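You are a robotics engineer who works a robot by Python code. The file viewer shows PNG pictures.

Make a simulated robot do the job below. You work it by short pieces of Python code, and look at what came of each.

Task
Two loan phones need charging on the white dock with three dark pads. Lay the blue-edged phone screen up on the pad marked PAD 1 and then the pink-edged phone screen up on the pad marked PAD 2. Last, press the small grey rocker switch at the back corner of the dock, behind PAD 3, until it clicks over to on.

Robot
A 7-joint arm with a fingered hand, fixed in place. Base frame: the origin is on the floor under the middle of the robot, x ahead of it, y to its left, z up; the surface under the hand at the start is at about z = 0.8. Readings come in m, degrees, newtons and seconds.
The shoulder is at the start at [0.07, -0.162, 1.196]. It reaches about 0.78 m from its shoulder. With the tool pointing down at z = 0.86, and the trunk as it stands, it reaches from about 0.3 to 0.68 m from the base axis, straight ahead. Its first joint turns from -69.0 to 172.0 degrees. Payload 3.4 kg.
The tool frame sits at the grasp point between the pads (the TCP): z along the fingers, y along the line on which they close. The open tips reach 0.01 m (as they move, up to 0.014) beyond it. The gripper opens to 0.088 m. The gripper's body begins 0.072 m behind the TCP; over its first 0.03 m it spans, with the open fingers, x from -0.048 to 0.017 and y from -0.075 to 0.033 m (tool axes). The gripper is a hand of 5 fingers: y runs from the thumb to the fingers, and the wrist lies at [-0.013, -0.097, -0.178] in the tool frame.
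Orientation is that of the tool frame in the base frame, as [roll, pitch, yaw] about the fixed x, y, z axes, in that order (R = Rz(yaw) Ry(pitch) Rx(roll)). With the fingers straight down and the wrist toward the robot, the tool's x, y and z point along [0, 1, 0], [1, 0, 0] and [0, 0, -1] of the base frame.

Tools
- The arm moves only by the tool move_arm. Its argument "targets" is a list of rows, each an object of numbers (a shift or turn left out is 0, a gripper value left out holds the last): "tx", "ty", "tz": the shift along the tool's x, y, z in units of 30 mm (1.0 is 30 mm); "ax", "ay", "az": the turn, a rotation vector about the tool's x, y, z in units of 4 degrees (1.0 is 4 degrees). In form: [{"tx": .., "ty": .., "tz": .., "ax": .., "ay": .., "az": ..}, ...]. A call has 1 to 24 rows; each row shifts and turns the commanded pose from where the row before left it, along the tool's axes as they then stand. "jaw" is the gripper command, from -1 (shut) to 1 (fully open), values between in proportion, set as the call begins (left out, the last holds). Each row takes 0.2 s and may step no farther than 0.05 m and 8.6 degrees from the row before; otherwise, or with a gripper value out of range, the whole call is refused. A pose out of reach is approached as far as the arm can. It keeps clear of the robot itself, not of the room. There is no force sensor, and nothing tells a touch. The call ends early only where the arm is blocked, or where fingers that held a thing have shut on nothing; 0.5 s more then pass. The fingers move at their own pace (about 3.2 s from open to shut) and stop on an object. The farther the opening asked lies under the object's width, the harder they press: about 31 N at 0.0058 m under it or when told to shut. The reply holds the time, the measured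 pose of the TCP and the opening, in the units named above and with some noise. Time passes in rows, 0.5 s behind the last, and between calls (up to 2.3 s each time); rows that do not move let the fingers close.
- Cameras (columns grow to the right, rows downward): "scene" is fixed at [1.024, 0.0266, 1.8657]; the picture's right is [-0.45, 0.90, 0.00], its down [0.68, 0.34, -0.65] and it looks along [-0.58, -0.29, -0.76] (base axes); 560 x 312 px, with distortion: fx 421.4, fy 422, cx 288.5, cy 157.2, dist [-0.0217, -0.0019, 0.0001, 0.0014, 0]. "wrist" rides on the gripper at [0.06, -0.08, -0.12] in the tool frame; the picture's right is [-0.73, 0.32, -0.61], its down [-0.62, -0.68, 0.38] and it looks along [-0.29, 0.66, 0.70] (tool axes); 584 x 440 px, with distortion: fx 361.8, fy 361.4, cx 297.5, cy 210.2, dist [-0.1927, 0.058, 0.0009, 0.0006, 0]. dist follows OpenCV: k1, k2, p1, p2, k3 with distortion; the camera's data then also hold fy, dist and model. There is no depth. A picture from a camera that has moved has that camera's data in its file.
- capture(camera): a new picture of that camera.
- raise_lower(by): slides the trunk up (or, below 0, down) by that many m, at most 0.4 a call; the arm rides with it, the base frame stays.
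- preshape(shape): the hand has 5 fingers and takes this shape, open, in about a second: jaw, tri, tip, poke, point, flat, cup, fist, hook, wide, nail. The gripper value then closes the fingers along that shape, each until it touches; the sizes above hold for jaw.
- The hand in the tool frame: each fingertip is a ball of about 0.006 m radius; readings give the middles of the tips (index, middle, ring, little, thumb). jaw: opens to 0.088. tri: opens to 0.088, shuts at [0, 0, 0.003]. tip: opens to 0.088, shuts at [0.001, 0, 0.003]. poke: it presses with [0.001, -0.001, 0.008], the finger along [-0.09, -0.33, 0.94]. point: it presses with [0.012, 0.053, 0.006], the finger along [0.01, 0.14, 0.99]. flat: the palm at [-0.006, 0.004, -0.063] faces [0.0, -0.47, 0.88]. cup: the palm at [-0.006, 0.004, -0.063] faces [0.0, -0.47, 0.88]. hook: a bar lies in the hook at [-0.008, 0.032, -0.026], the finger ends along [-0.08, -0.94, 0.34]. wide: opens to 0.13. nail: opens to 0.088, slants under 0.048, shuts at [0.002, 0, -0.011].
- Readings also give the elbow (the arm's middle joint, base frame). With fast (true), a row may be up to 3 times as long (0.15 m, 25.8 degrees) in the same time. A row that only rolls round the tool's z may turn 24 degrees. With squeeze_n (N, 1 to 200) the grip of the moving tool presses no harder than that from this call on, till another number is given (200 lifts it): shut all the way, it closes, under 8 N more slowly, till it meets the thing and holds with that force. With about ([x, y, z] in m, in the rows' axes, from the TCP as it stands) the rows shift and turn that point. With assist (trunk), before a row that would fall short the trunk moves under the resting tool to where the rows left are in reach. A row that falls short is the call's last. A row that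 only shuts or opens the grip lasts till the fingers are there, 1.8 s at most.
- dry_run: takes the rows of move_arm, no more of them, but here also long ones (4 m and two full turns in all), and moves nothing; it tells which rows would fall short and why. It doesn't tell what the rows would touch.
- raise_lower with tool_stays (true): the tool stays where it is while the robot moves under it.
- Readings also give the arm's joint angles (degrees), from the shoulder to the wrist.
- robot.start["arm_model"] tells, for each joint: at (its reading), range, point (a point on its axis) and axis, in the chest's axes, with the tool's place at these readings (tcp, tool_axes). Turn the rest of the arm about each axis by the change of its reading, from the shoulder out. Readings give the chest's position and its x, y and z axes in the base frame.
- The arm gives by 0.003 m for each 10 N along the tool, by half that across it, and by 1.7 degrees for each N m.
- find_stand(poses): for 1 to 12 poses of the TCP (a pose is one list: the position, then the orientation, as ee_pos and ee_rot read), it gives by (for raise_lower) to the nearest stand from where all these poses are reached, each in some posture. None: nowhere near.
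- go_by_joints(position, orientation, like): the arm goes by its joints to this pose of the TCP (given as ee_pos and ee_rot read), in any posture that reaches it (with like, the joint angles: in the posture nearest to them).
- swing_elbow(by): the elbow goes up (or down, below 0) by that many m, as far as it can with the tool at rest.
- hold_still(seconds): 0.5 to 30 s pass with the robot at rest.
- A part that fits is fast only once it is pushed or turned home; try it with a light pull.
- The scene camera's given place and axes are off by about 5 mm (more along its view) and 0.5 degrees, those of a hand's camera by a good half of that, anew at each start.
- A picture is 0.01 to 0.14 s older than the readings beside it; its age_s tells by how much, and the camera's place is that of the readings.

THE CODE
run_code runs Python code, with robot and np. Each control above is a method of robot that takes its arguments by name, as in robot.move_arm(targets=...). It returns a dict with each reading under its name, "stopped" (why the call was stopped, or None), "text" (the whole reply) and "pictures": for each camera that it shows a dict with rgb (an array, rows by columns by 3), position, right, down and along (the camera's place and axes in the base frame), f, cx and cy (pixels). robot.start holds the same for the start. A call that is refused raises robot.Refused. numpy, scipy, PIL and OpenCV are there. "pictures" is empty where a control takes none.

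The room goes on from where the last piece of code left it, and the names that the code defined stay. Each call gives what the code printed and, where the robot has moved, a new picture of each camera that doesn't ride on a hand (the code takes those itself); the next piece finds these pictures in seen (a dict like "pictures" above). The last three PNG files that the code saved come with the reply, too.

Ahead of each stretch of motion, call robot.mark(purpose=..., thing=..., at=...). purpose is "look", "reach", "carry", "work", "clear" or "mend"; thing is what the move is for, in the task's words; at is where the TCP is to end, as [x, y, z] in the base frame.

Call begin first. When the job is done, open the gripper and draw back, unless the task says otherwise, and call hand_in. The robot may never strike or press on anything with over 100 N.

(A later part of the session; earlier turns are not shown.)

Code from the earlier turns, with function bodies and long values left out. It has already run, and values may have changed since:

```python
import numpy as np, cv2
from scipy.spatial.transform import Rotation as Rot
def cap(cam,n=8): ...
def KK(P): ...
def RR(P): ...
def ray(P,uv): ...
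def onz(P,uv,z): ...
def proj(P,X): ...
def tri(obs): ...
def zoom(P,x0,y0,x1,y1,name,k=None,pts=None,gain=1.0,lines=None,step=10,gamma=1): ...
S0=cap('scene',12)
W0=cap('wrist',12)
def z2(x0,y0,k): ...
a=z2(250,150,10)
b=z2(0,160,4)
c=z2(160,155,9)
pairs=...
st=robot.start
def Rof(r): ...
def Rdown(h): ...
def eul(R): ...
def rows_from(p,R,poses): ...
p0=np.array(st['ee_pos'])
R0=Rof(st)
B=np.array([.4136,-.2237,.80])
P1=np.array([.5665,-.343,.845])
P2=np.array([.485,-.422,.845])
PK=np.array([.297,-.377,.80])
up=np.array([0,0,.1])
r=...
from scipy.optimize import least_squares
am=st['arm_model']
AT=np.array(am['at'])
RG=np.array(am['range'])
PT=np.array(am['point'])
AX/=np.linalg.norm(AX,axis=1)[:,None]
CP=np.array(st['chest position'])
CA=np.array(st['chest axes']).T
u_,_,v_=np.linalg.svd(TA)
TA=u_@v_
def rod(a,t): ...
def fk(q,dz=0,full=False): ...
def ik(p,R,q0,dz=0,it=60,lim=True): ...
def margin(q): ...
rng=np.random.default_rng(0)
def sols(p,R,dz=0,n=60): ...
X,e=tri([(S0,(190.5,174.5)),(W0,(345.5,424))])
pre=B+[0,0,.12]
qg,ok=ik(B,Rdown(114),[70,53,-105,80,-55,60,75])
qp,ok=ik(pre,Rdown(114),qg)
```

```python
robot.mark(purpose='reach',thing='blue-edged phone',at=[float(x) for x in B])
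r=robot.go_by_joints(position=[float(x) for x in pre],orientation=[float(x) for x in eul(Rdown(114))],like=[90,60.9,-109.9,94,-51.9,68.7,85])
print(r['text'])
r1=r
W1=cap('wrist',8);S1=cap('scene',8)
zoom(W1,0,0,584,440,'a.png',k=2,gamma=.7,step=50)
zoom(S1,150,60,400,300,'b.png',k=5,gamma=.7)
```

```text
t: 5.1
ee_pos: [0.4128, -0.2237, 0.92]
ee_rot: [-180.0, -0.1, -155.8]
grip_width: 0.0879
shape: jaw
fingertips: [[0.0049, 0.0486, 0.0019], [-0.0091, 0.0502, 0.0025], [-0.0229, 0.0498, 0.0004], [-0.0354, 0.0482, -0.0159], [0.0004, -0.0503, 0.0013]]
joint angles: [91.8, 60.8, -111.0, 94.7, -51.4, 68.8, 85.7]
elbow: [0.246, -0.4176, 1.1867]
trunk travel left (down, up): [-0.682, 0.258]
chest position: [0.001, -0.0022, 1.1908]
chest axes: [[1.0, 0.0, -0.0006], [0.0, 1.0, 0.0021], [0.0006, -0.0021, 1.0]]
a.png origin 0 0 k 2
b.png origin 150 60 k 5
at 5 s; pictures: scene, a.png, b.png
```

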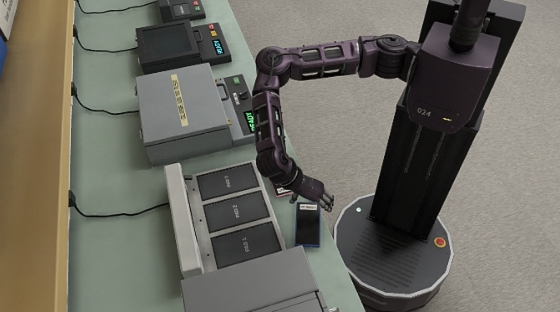

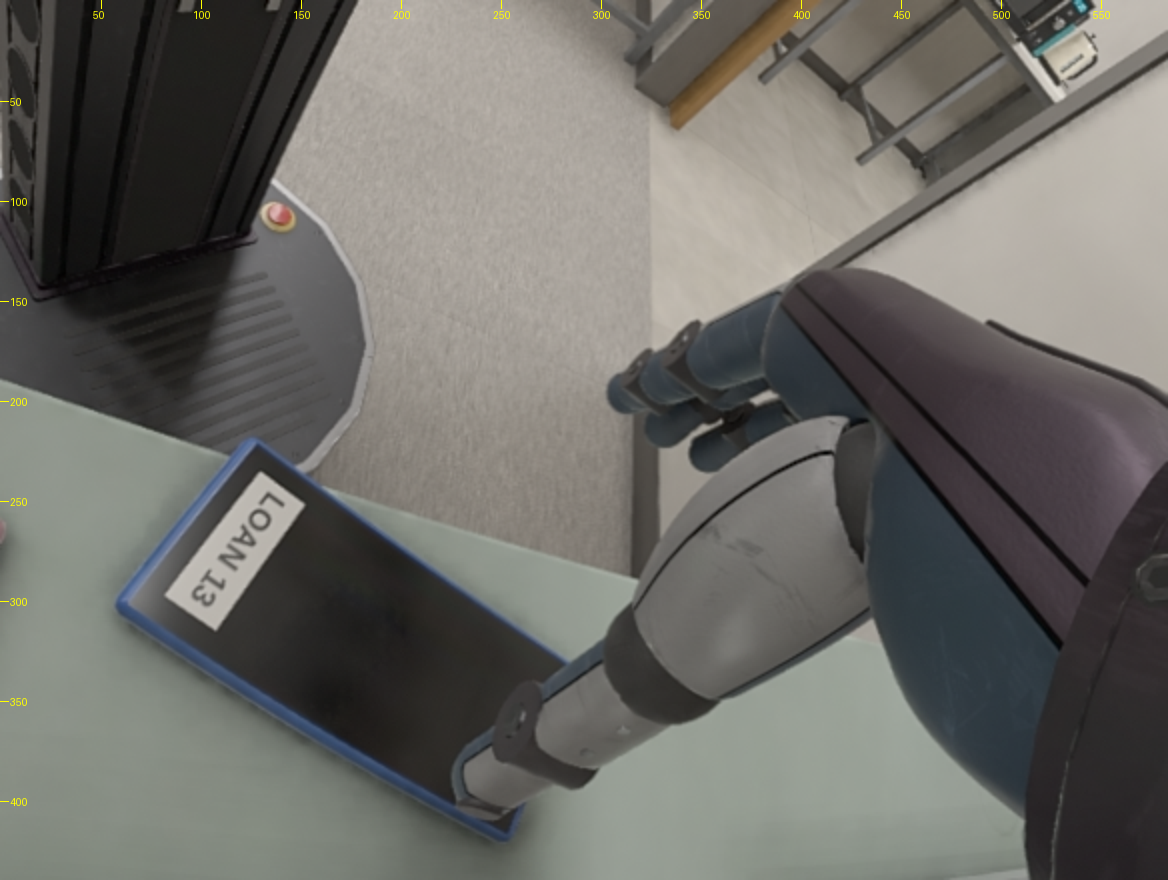

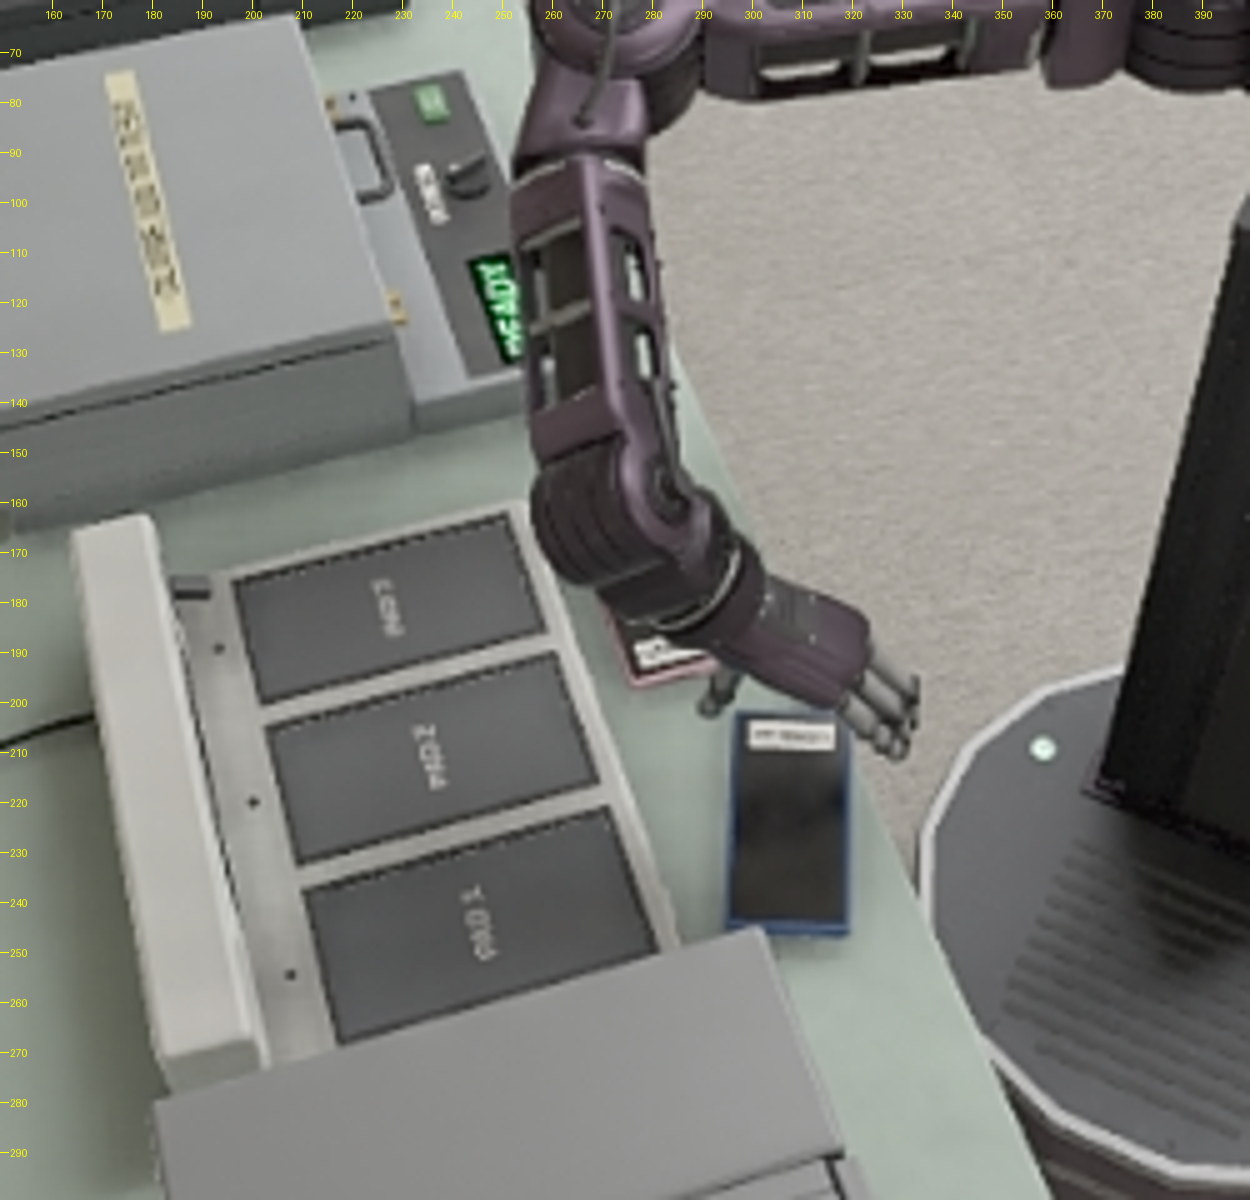

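```python
def tips(r): return np.array(r['ee_pos'])+np.array(r['fingertips'])@Rof(r).T
zoom(W1,45,205,300,435,'a.png',k=5,gamma=.7)
zoom(W1,210,150,400,420,'b.png',k=4,gamma=.6,pts=proj(W1,tips(r1)))
zoom(S1,280,180,345,255,'c.png',k=14,gamma=.7,pts=proj(S1,tips(r1)))
print(proj(W1,tips(r1)),proj(W0,tips(st)))
print(robot.capture(camera='wrist').keys())
for i in range(3):
    P=robot.capture(camera='wrist')['pictures']['wrist'];print(P['position'],P['along'])
for P,r in ((W0,st),(W1,r1)):
    print(Rof(r).T@(P['position']-r['ee_pos']));print(Rof(r).T@RR(P))
```

```text
a.png origin 45 205 k 5
b.png origin 210 150 k 4
c.png origin 280 180 k 14
[[311.1298 197.6854]
 [330.3206 212.9647]
 [350.7397 227.9928]
 [388.7023 233.7953]
 [237.2496 390.6821]] [[313.2989 194.6751]
 [332.3399 210.0387]
 [352.6447 225.0953]
 [390.5261 230.7646]
 [240.2391 385.5232]]
dict_keys(['stopped', 'text', 'taken', 'pictures'])
[ 0.3911 -0.3204  1.0401] [-0.0053  0.7175 -0.6966]
[ 0.3911 -0.3204  1.0401] [-0.0053  0.7175 -0.6966]
[ 0.3911 -0.3204  1.0401] [-0.0053  0.7175 -0.6966]
[ 0.0594 -0.0815 -0.119 ]
[[-0.7258 -0.6244 -0.2888]
 [ 0.323  -0.6799  0.6583]
 [-0.6074  0.3845  0.6951]]
[ 0.0596 -0.0793 -0.12  ]
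[[-0.7265 -0.6227 -0.2905]
 [ 0.322  -0.682   0.6566]
 [-0.607   0.3835  0.696 ]]
at 5 s; pictures: a.png, b.png, c.png
```

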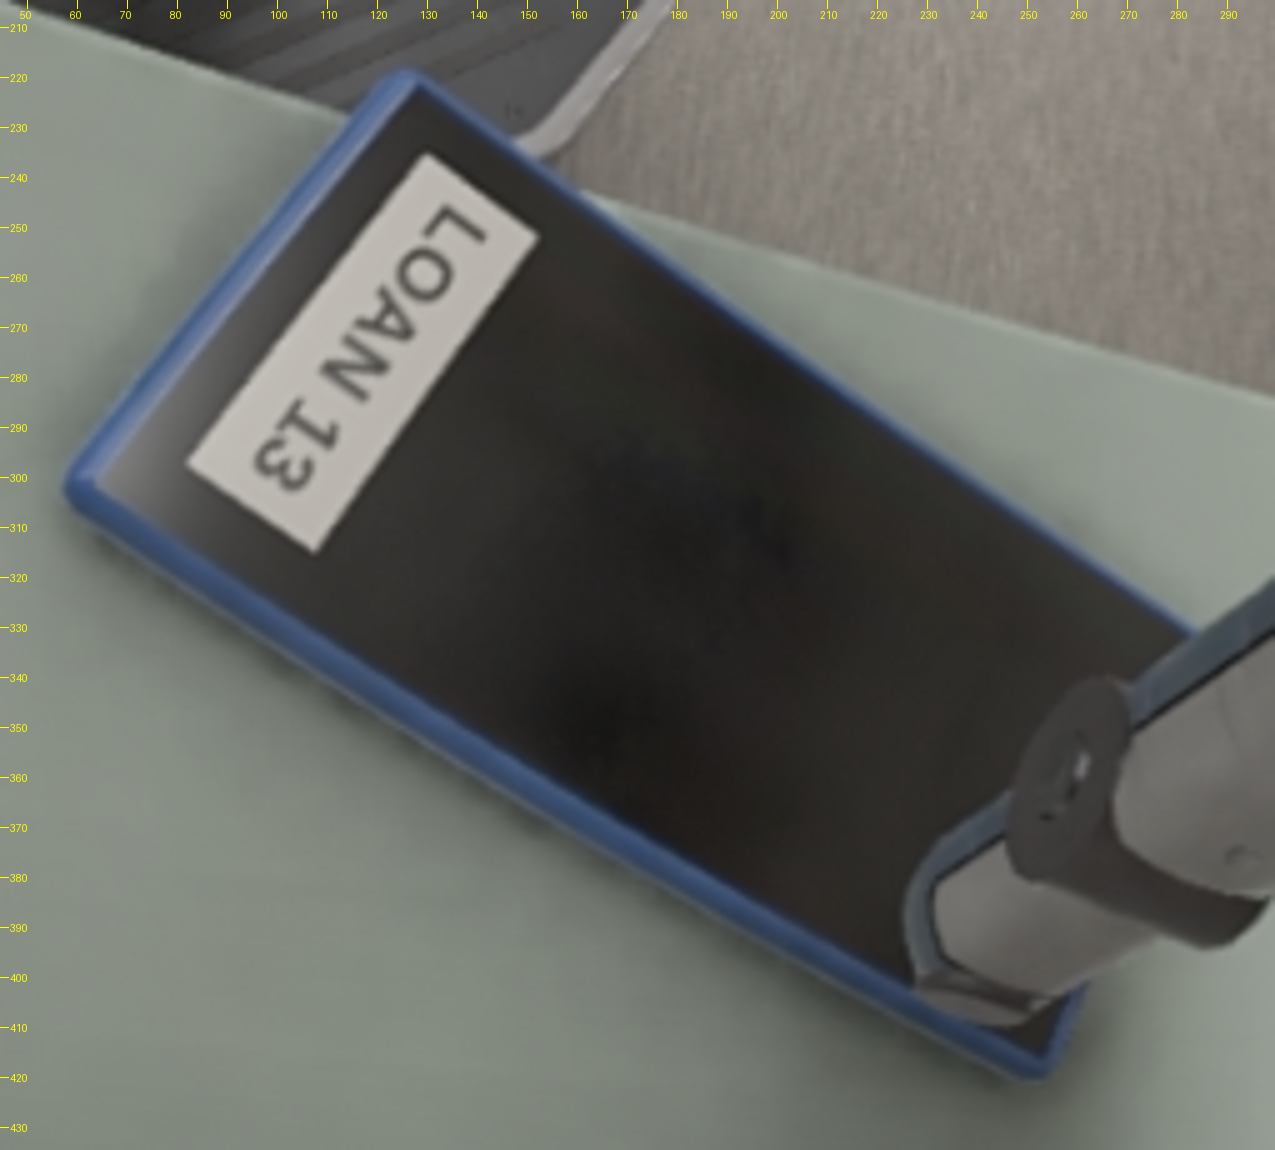

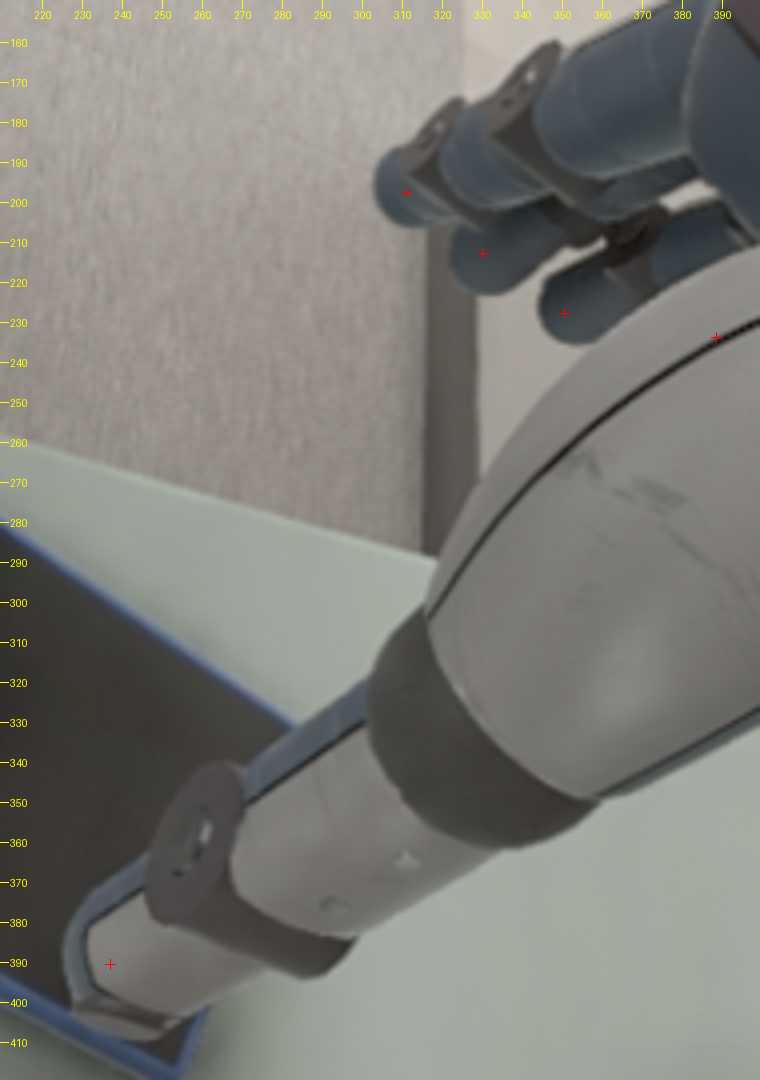

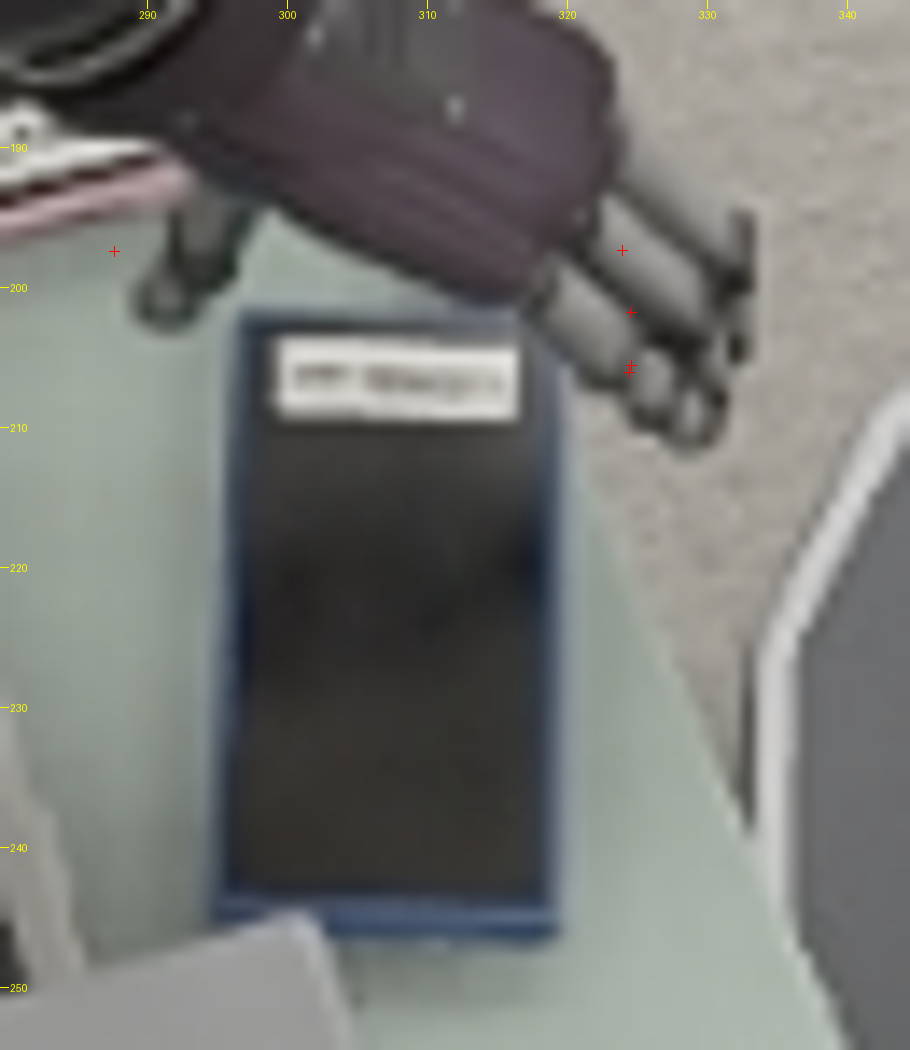

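```python
d=z2(45,205,5)
MT=np.array([.06,-.08,-.12]); MR=Rot.from_matrix([Rof(st).T@RR(W0),Rof(r1).T@RR(W1)]).mean().as_matrix()
def subpix(P,uv,w=3):
    g=P['rgb'].mean(2).astype(np.float32)
    return tuple(cv2.cornerSubPix(g,np.array([[uv]],np.float32),(w,w),(-1,-1),(3,40,.001))[0,0])
views={'S':S0,'W0':W0,'W1':W1}
obs={}
for k,(p,q) in pairs.items():
    if k.startswith('blue c'): continue
    obs[k]={'S':p,'W0':q}
obs['blue label']['W1']=d(185,463);obs['blue label2']['W1']=d(315,554)
obs['blue label3']={'W1':d(427,152),'S':a(671,546)};obs['blue label4']={'W1':d(541,237),'S':a(671,602)}
obs['blue s1']={'W1':d(92,483),'W0':b(187,828),'S':a(479,525)}
obs['blue s2']={'W1':d(1043,1061),'W0':b(322,288),'S':a(462,938)}
obs['blue s3']={'W0':b(76,220),'S':a(692,944)}
obs['blue s4']={'W1':d(420,82),'S':a(692,533)}
obs['p1 front left']={'W0':b(496,178)};obs['p1 back left']={'W0':b(1024,159)}
obs['p2 back right']={'S':c(386,452)};obs['p3 back left']={'S':c(381,416)};obs['p3 back right']={'S':c(326,190)}
obs['pink s1']={'W0':b(451,948),'S':a(270,456)};obs['pink s2']={'W0':b(158,1036),'S':a(470,404)}
obs['pink s3']={'S':a(147,125)};obs['pink s4']={'S':a(333,81)}
obs['estop']={'S':(1319/3-.5,727/3-.5),'W1':(278/2-.5,216/2-.5)}
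obs['box']={'S':(180.5,280),'W0':(366.5,53)}
def group(k):
    if k.startswith('blue'):return 'blue'
    if k.startswith('pink'):return 'pink'
    if k.startswith('led'):return 'led'
    if k[:2] in('p1','p2','p3'):return 'rim'
    if k.startswith('txt'):return 'pad'
tipobs=[(0,(312.7,196.3)),(1,(331.7,213)),(2,(354,225.5))]
def corr(name,x):
    P=dict(views[name]);R=RR(P);p=np.array(P['position'])
    if name=='S':
        p=p+R@x[0:3];R=R@Rot.from_rotvec(x[3:6]).as_matrix()
    else:
        i=list(views).index(name)-1; e=x[12+6*i:18+6*i]+x[6:12]
        p=p+R@e[:3];R=R@Rot.from_rotvec(e[3:]).as_matrix()
    P['position']=p;P['right'],P['down'],P['along']=R.T;return P
def toolcam(x):
    P=dict(W0);P['position']=MT+MR@x[6:9];P['right'],P['down'],P['along']=(MR@Rot.from_rotvec(x[9:12]).as_matrix()).T;return P
def BA(verbose=True):
    names=list(obs);nv=12+6*(len(views)-1);gs=sorted({group(k) for k in names}-{None})
    X0=[]
    for k in names:
        o=[(views[v],uv) for v,uv in obs[k].items()]
        X0.append(tri(o)[0] if len(o)>1 else onz(*o[0],.81))
    x0=np.r_[np.zeros(nv),np.ravel(X0),[.81]*len(gs)]
    sig=np.r_[[.005,.005,.01],[np.radians(.5)]*3,[.002]*3,[np.radians(.3)]*3,np.tile([.0007]*3+[np.radians(.1)]*3,len(views)-1)]
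    idx={v:[i for i,k in enumerate(names) if v in obs[k]] for v in views}
    def res(x,det=False):
        X=x[nv:nv+3*len(names)].reshape(-1,3);zs=dict(zip(gs,x[nv+3*len(names):]));out=[x[:nv]/sig]
        for v in views:
            e=proj(corr(v,x),X[idx[v]])-np.array([obs[names[i]][v] for i in idx[v]])
            if det: print(v,'rms',np.sqrt((e**2).mean()).round(2),[(names[i],ee.round(1)) for i,ee in zip(idx[v],e) if np.abs(ee).max()>1.2])
            out.append(e.ravel()/(.4 if v=='S' else .6))
        out.append([(X[i,2]-zs[group(k)])/.0003 for i,k in enumerate(names) if group(k)])
        out.append((proj(toolcam(x),np.array(st['fingertips'])[:3])-np.array([t[1] for t in tipobs])).ravel()/1.5)
        return np.concatenate(out)
    s=least_squares(res,x0,x_scale=.001,loss='soft_l1',f_scale=2);res(s.x,True)
    C=np.linalg.inv(s.jac.T@s.jac);sd=np.sqrt(np.diag(C))
    X=dict(zip(names,s.x[nv:nv+3*len(names)].reshape(-1,3)))
    print('cams',(s.x[:nv]/sig).reshape(-1,6).round(1));print(dict(zip(gs,s.x[-len(gs):].round(4))),sd[-len(gs):])
    if verbose:
        for k in names:print(k,X[k])
    return s.x,X
xb,XX=BA()
def rect(ks):
    Q=np.array([XX[k] for k in ks]);print('centre',Q.mean(0),[(round(np.linalg.norm(Q[(i+1)%4]-Q[i]),4),round(np.degrees(np.arctan2(*(Q[(i+1)%4]-Q[i])[1::-1])),1)) for i in range(4)]);return Q.mean(0)
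rect(['blue s1','blue s2','blue s3','blue s4']);rect(['pink s1','pink s2','pink s4','pink s3'])
for n in 'p1','p2':rect([n+' front left',n+' back left',n+' back right',n+' front right'])
def toolpose(P):
    R=RR(P)@MR.T;return P['position']-R@MT,R
print(toolpose(W0)[0],toolpose(W1)[0])
```

```text
S rms 0.18 []
W0 rms 0.16 []
W1 rms 0.16 []
cams [[-0.4 -0.1  0.9  0.8 -1.  -0.5]
 [-0.1  0.2 -1.   0.  -0.7  1.6]
 [-0.1 -0.4 -0.3  0.1 -0.1  0.5]
 [-0.3  0.2 -0.   0.1 -0.3 -0.1]]
{'blue': np.float64(0.8126), 'led': np.float64(0.8342), 'pink': np.float64(0.8126), 'rim': np.float64(0.8345)} [0.0028 0.0032 0.0032 0.003 ]
led1 [ 0.6382 -0.4199  0.8342]
led2 [ 0.557  -0.5006  0.8342]
led3 [ 0.476  -0.5817  0.8342]
p1 front right [ 0.4659 -0.318   0.8345]
p1 back right [ 0.5925 -0.4445  0.8345]
p2 front left [ 0.4548 -0.3294  0.8345]
p2 back left [ 0.5812 -0.4551  0.8345]
p2 front right [ 0.3854 -0.3988  0.8345]
p3 front left [ 0.3742 -0.4101  0.8345]
blue label [ 0.365  -0.2779  0.8127]
blue label2 [ 0.3818 -0.2704  0.8126]
pink lab1 [ 0.3599 -0.3545  0.8126]
pink lab2 [ 0.3245 -0.3184  0.8126]
blue label3 [ 0.3445 -0.2321  0.8127]
blue label4 [ 0.3614 -0.2246  0.8126]
blue s1 [ 0.362  -0.2874  0.8126]
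blue s2 [ 0.4894 -0.2302  0.8126]
blue s3 [ 0.4631 -0.1719  0.8127]
blue s4 [ 0.3357 -0.2281  0.8127]
p1 front left [ 0.5361 -0.2481  0.8345]
p1 back left [ 0.6631 -0.3749  0.8345]
p2 back right [ 0.5106 -0.5249  0.8345]
p3 back left [ 0.4995 -0.5345  0.8345]
p3 back right [ 0.4296 -0.6056  0.8345]
pink s1 [ 0.3692 -0.3547  0.8127]
pink s2 [ 0.3236 -0.3088  0.8127]
pink s3 [ 0.2699 -0.4523  0.8126]
pink s4 [ 0.2259 -0.407   0.8126]
estop [-0.0771  0.1828  0.253 ]
box [ 0.7883 -0.3491  1.0398]
centre [ 0.4126 -0.2294  0.8126] [(np.float64(0.1397), np.float64(24.2)), (np.float64(0.064), np.float64(114.2)), (np.float64(0.1392), np.float64(-156.2)), (np.float64(0.0649), np.float64(-66.1))]
centre [ 0.2972 -0.3807  0.8127] [(np.float64(0.0647), np.float64(134.8)), (np.float64(0.1385), np.float64(-134.9)), (np.float64(0.0631), np.float64(-45.9)), (np.float64(0.1393), np.float64(44.5))]
centre [ 0.5644 -0.3464  0.8345] [(np.float64(0.1795), np.float64(-44.9)), (np.float64(0.0992), np.float64(-135.4)), (np.float64(0.179), np.float64(135.0)), (np.float64(0.099), np.float64(44.9))]
centre [ 0.483  -0.4271  0.8345] [(np.float64(0.1782), np.float64(-44.8)), (np.float64(0.0993), np.float64(-135.3)), (np.float64(0.1777), np.float64(134.8)), (np.float64(0.0981), np.float64(45.0))]
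[ 0.4246 -0.3454  1.0911] [ 0.413  -0.223   0.9199]
at 5 s; pictures: none, as the robot has not moved
```

```python
cmd=[pre.copy(),Rdown(114)]
def line(p1,R1,n,p0=None,R0=None,ease=True):
    p0=cmd[0] if p0 is None else p0;R0=cmd[1] if R0 is None else R0
    rv=Rot.from_matrix(R0.T@R1).as_rotvec();out=[]
    for i in range(1,n+1):
        s=i/n
        if ease:s=.4*s+.6*(3*s*s-2*s**3)
        out.append((p0+(np.array(p1)-p0)*s,R0@Rot.from_rotvec(rv*s).as_matrix()))
    return out
def go(poses,**kw):
    r=robot.move_arm(targets=rows_from(cmd[0],cmd[1],poses),**kw)
    cmd[0]=np.array(poses[-1][0],float);cmd[1]=poses[-1][1]
    print('stopped',r['stopped']);print(r['text']);print('cmd',cmd[0],np.round(eul(cmd[1]),1));return r
def dry(poses): print(robot.dry_run(targets=rows_from(cmd[0],cmd[1],poses))['text'])
def mark(pu,th,at): robot.mark(purpose=pu,thing=th,at=[float(x) for x in at])
B=np.array([.4126,-.2294,.814])
dry([(B,Rdown(114)),(B+[0,0,.07],Rdown(114)),(np.array([.5644,-.3464,.88]),Rdown(45)),(np.array([.5644,-.3464,.845]),Rdown(45))])
mark('reach','blue-edged phone',B)
r2=go(line([.4128,-.2296,.848],Rdown(114),5))
W2=cap('wrist',8);S2=cap('scene',8);print(toolpose(W2)[0])
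zoom(W2,0,0,584,440,'a.png',k=2,gamma=.7,step=50)
views['W2']=W2;xb=np.r_[xb[:24],np.zeros(6)]
zoom(W2,80,100,400,440,'b.png',k=4,gamma=.7,pts=proj(corr('W2',xb),[XX[k] for k in XX if k.startswith('blue')]))
```

```text
every row is in reach
fingertips at the last pose, as now bent (base frame): [[0.596, -0.308, 0.843], [0.606, -0.317, 0.842], [0.616, -0.327, 0.845], [0.624, -0.338, 0.861], [0.529, -0.382, 0.844]]
stopped None
t: 6.5
ee_pos: [0.412, -0.2288, 0.848]
ee_rot: [-180.0, -0.1, -155.8]
grip_width: 0.0879
shape: jaw
fingertips: [[0.0049, 0.0486, 0.0019], [-0.0091, 0.0502, 0.0025], [-0.0229, 0.0498, 0.0004], [-0.0354, 0.0482, -0.0159], [0.0004, -0.0503, 0.0013]]
joint angles: [81.6, 57.4, -111.6, 87.7, -51.9, 62.8, 77.7]
elbow: [0.2545, -0.4081, 1.1549]
joints allow a turn about the tool's z of: [50.0, -280.0]
trunk travel left (down, up): [-0.677, 0.263]
chest position: [0.0011, -0.0023, 1.1908]
chest axes: [[1.0, 0.0, -0.0007], [0.0, 1.0, 0.0022], [0.0007, -0.0022, 1.0]]
cmd [ 0.4128 -0.2296  0.848 ] [-180.    0. -156.]
[ 0.4123 -0.2291  0.8467]
a.png origin 0 0 k 2
b.png origin 80 100 k 4
at 7 s; pictures: scene, a.png, b.png
```

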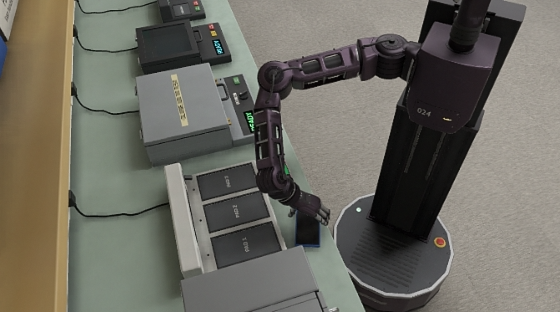

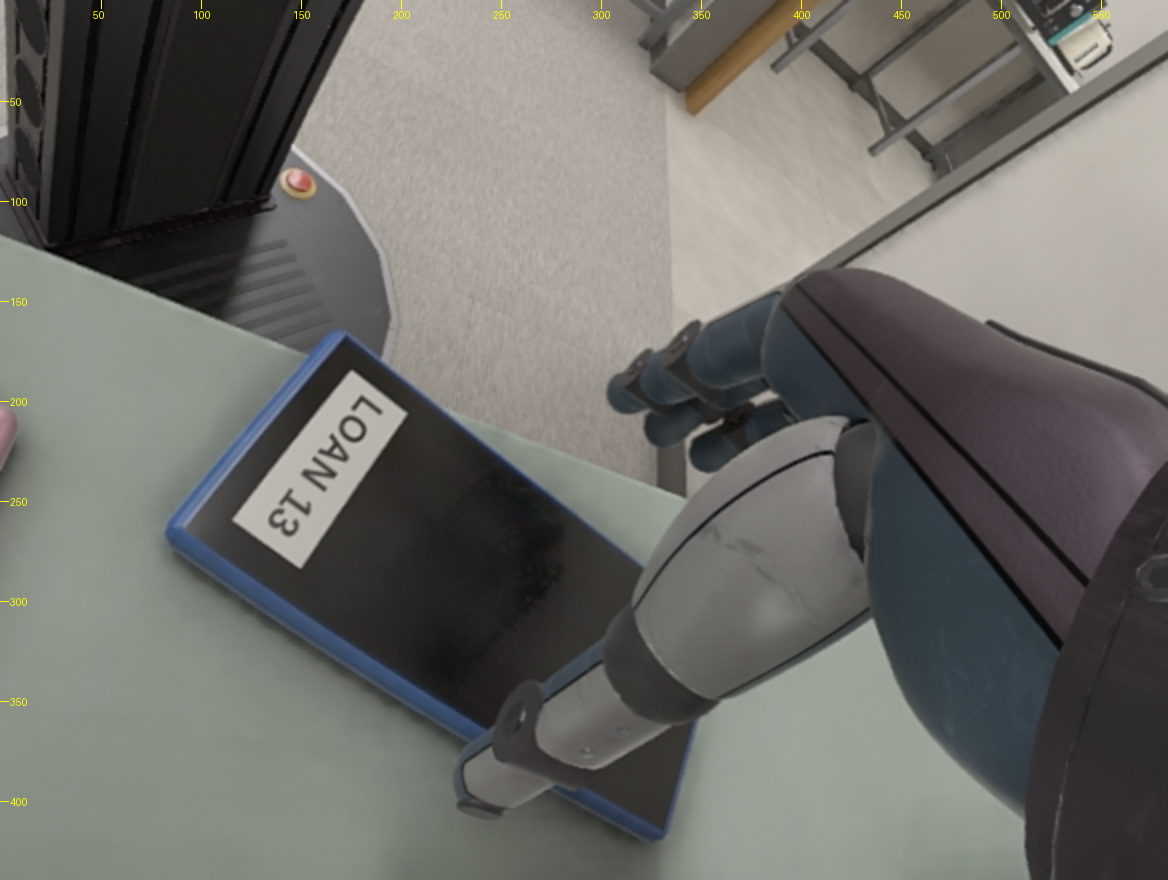

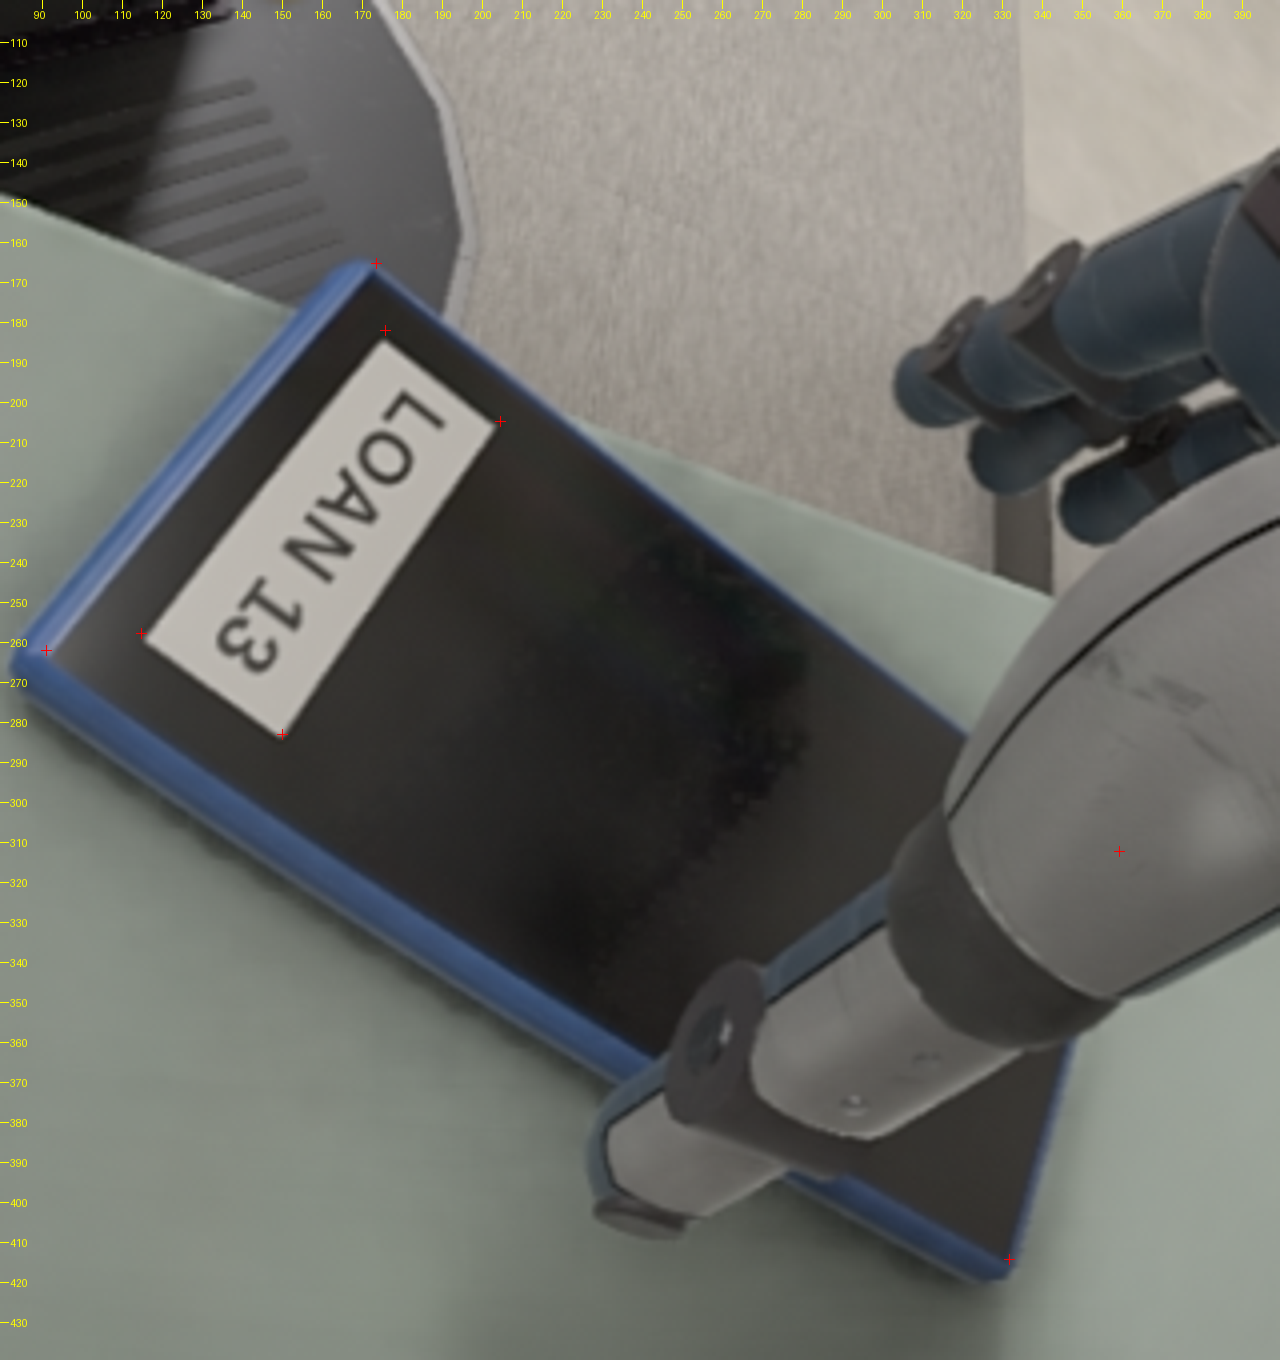

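```python
e=z2(80,100,4)
for k,uv in {'blue label':e(142,639),'blue label2':e(281,740),'blue label3':e(384,338),'blue label4':e(498,428),'blue s1':e(47,655),'blue s2':e(1007,1259),'blue s4':e(374,273),'estop':(298/2-.5,183/2-.5)}.items(): obs[k]['W2']=uv
xb,XX=BA(False)
rect(['blue s1','blue s2','blue s3','blue s4']);rect(['pink s1','pink s2','pink s4','pink s3'])
for n in 'p1','p2':rect([n+' front left',n+' back left',n+' back right',n+' front right'])
# table edge from the several views
g=z2(0,0,2);h=z2(280,180,14)
U=np.array([1,-1,0])/2**.5;V=np.array([1,1,0])/2**.5
for z in (.795,.8,.805):
    print(z,[round(onz(corr(v,xb),uv,z)@U,4) for v,uv in [('W2',e(0,191)),('W2',e(290,311)),('W2',e(600,426)),('W2',e(1050,595)),('W1',d(345,115)),('W1',d(1275,398)),('S',h(750,825)),('S',a(437,0)),('S',a(660,510))]])
# side face unwrapped: sample the image on the plane of the near long side
Pc=corr('W2',xb);Rb=Rdown(114.2);c0=np.mean([XX['blue s%d'%i] for i in (1,2,3,4)],0)
from scipy.ndimage import map_coordinates
for t in np.arange(-.012,.02,.001):
    pts=[c0+Rb@np.array([x,-.0355,t]) for x in np.linspace(.02,.05,20)];uv=proj(Pc,pts)
    print(round(t,3),[int(map_coordinates(W2['rgb'][...,i],uv.T[::-1],order=1).mean()) for i in range(3)])
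zoom(W2,0,190,130,300,'a.png',k=9,gamma=.7)
```

```text
S rms 0.17 []
W0 rms 0.17 []
W1 rms 0.21 []
W2 rms 0.11 []
cams [[-0.4 -0.1  0.5  0.8 -1.  -0.5]
 [-0.1  0.3 -1.1  0.1 -0.8  1.7]
 [-0.1 -0.4 -0.3  0.1 -0.2  0.4]
 [-0.5  0.5  0.4 -0.1 -0.3 -0.3]
 [ 0.1 -0.3 -0.4  0.1  0.   0.3]]
{'blue': np.float64(0.8109), 'led': np.float64(0.8325), 'pink': np.float64(0.8108), 'rim': np.float64(0.8328)} [0.0018 0.0026 0.0024 0.0022]
centre [ 0.4128 -0.2289  0.8109] [(np.float64(0.1405), np.float64(24.2)), (np.float64(0.0642), np.float64(114.4)), (np.float64(0.1398), np.float64(-156.1)), (np.float64(0.065), np.float64(-66.2))]
centre [ 0.2969 -0.3809  0.8108] [(np.float64(0.065), np.float64(134.8)), (np.float64(0.1391), np.float64(-134.8)), (np.float64(0.0634), np.float64(-45.9)), (np.float64(0.1398), np.float64(44.5))]
centre [ 0.5653 -0.3464  0.8329] [(np.float64(0.1803), np.float64(-44.9)), (np.float64(0.0997), np.float64(-135.4)), (np.float64(0.1798), np.float64(135.0)), (np.float64(0.0995), np.float64(44.9))]
centre [ 0.4835 -0.4274  0.8329] [(np.float64(0.1789), np.float64(-44.8)), (np.float64(0.0997), np.float64(-135.3)), (np.float64(0.1784), np.float64(134.8)), (np.float64(0.0986), np.float64(45.0))]
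0.795 [np.float64(0.3976), np.float64(0.3986), np.float64(0.398), np.float64(0.3977), np.float64(0.3991), np.float64(0.399), np.float64(0.3987), np.float64(0.399), np.float64(0.4004)]
0.8 [np.float64(0.4008), np.float64(0.4018), np.float64(0.4012), np.float64(0.4009), np.float64(0.4013), np.float64(0.4011), np.float64(0.4001), np.float64(0.4004), np.float64(0.4018)]
0.805 [np.float64(0.404), np.float64(0.405), np.float64(0.4044), np.float64(0.4041), np.float64(0.4034), np.float64(0.4033), np.float64(0.4015), np.float64(0.4019), np.float64(0.4033)]
-0.012 [21, 23, 27]
-0.011 [21, 25, 34]
-0.01 [24, 31, 47]
-0.009 [32, 43, 65]
-0.008 [37, 51, 79]
-0.007 [37, 53, 84]
-0.006 [35, 52, 84]
-0.005 [34, 50, 81]
-0.004 [33, 49, 79]
-0.003 [33, 47, 76]
-0.002 [33, 47, 75]
-0.001 [33, 46, 72]
0.0 [31, 44, 69]
0.001 [30, 42, 64]
0.002 [30, 41, 60]
0.003 [33, 43, 59]
0.004 [39, 47, 60]
0.005 [43, 50, 60]
0.006 [41, 47, 53]
0.007 [35, 39, 42]
0.008 [31, 34, 34]
0.009 [32, 35, 33]
0.01 [34, 37, 34]
0.011 [37, 40, 36]
0.012 [40, 43, 39]
0.013 [45, 48, 43]
0.014 [49, 53, 48]
0.015 [55, 59, 53]
0.016 [60, 64, 58]
0.017 [64, 68, 62]
0.018 [67, 72, 65]
0.019 [69, 74, 67]
a.png origin 0 190 k 9
at 7 s; pictures: a.png
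```

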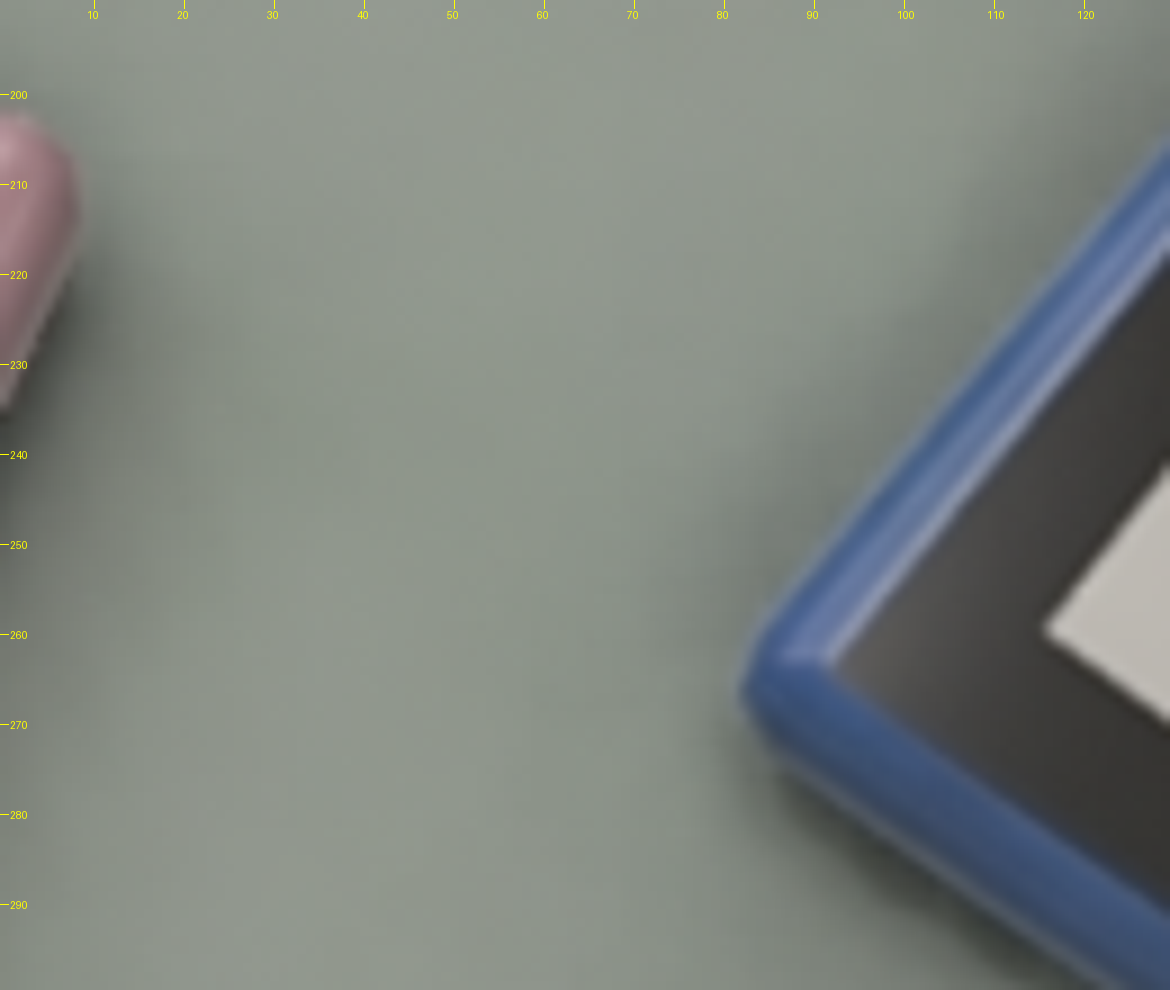

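```python
B=np.array([.4132,-.2294,.8112])
mark('reach','blue-edged phone',B)
r3=go(line(B,Rdown(114),5),jaw=0.84,squeeze_n=15)
W3=cap('wrist',4);print(toolpose(W3)[0])
if r3['stopped'] is None:
    r4=go([(B,Rdown(114))],jaw=-1,squeeze_n=15)
    W4=cap('wrist',6);S4=cap('scene',6);print(toolpose(W4)[0])
    zoom(W4,0,0,584,440,'b.png',k=2,gamma=.7,step=50)
    zoom(S4,270,180,350,260,'c.png',k=12,gamma=.7)
zoom(W3,0,0,584,440,'a.png',k=2,gamma=.7,step=50)
```

```text
stopped None
t: 7.9
ee_pos: [0.4144, -0.2285, 0.8104]
ee_rot: [179.9, -0.1, -155.8]
grip_width: 0.0808
shape: jaw
fingertips: [[0.0052, 0.0462, 0.003], [-0.0095, 0.0471, 0.0028], [-0.0228, 0.0463, -0.0001], [-0.0357, 0.0437, -0.014], [-0.0007, -0.0474, 0.0019]]
joint angles: [76.4, 54.5, -111.2, 82.5, -51.2, 60.5, 73.5]
elbow: [0.2622, -0.3986, 1.1337]
joints allow a turn about the tool's z of: [50.0, -220.0]
trunk travel left (down, up): [-0.677, 0.263]
chest position: [0.0011, -0.0022, 1.1908]
chest axes: [[1.0, 0.0, -0.0007], [0.0, 1.0, 0.0021], [0.0007, -0.0021, 1.0]]
cmd [ 0.4132 -0.2294  0.8112] [-180.    0. -156.]
[ 0.4137 -0.2283  0.811 ]
stopped None
t: 9.3
ee_pos: [0.4144, -0.2286, 0.8106]
ee_rot: [-180.0, -0.1, -155.8]
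grip_width: 0.0676
shape: jaw
fingertips: [[0.0055, 0.0404, 0.0039], [-0.0091, 0.0404, 0.0032], [-0.023, 0.0399, 0.0004], [-0.0351, 0.0349, -0.0097], [0.0013, -0.0386, 0.0027]]
joint angles: [76.4, 54.6, -111.2, 82.6, -51.3, 60.5, 73.6]
elbow: [0.2622, -0.3986, 1.1337]
joints allow a turn about the tool's z of: [50.0, -220.0]
trunk travel left (down, up): [-0.677, 0.263]
chest position: [0.001, -0.0022, 1.1908]
chest axes: [[1.0, 0.0, -0.0007], [0.0, 1.0, 0.0021], [0.0007, -0.0021, 1.0]]
cmd [ 0.4132 -0.2294  0.8112] [-180.    0. -156.]
[ 0.4137 -0.2283  0.8113]
b.png origin 0 0 k 2
c.png origin 270 180 k 12
a.png origin 0 0 k 2
at 9 s; pictures: scene, b.png, c.png, a.png
```

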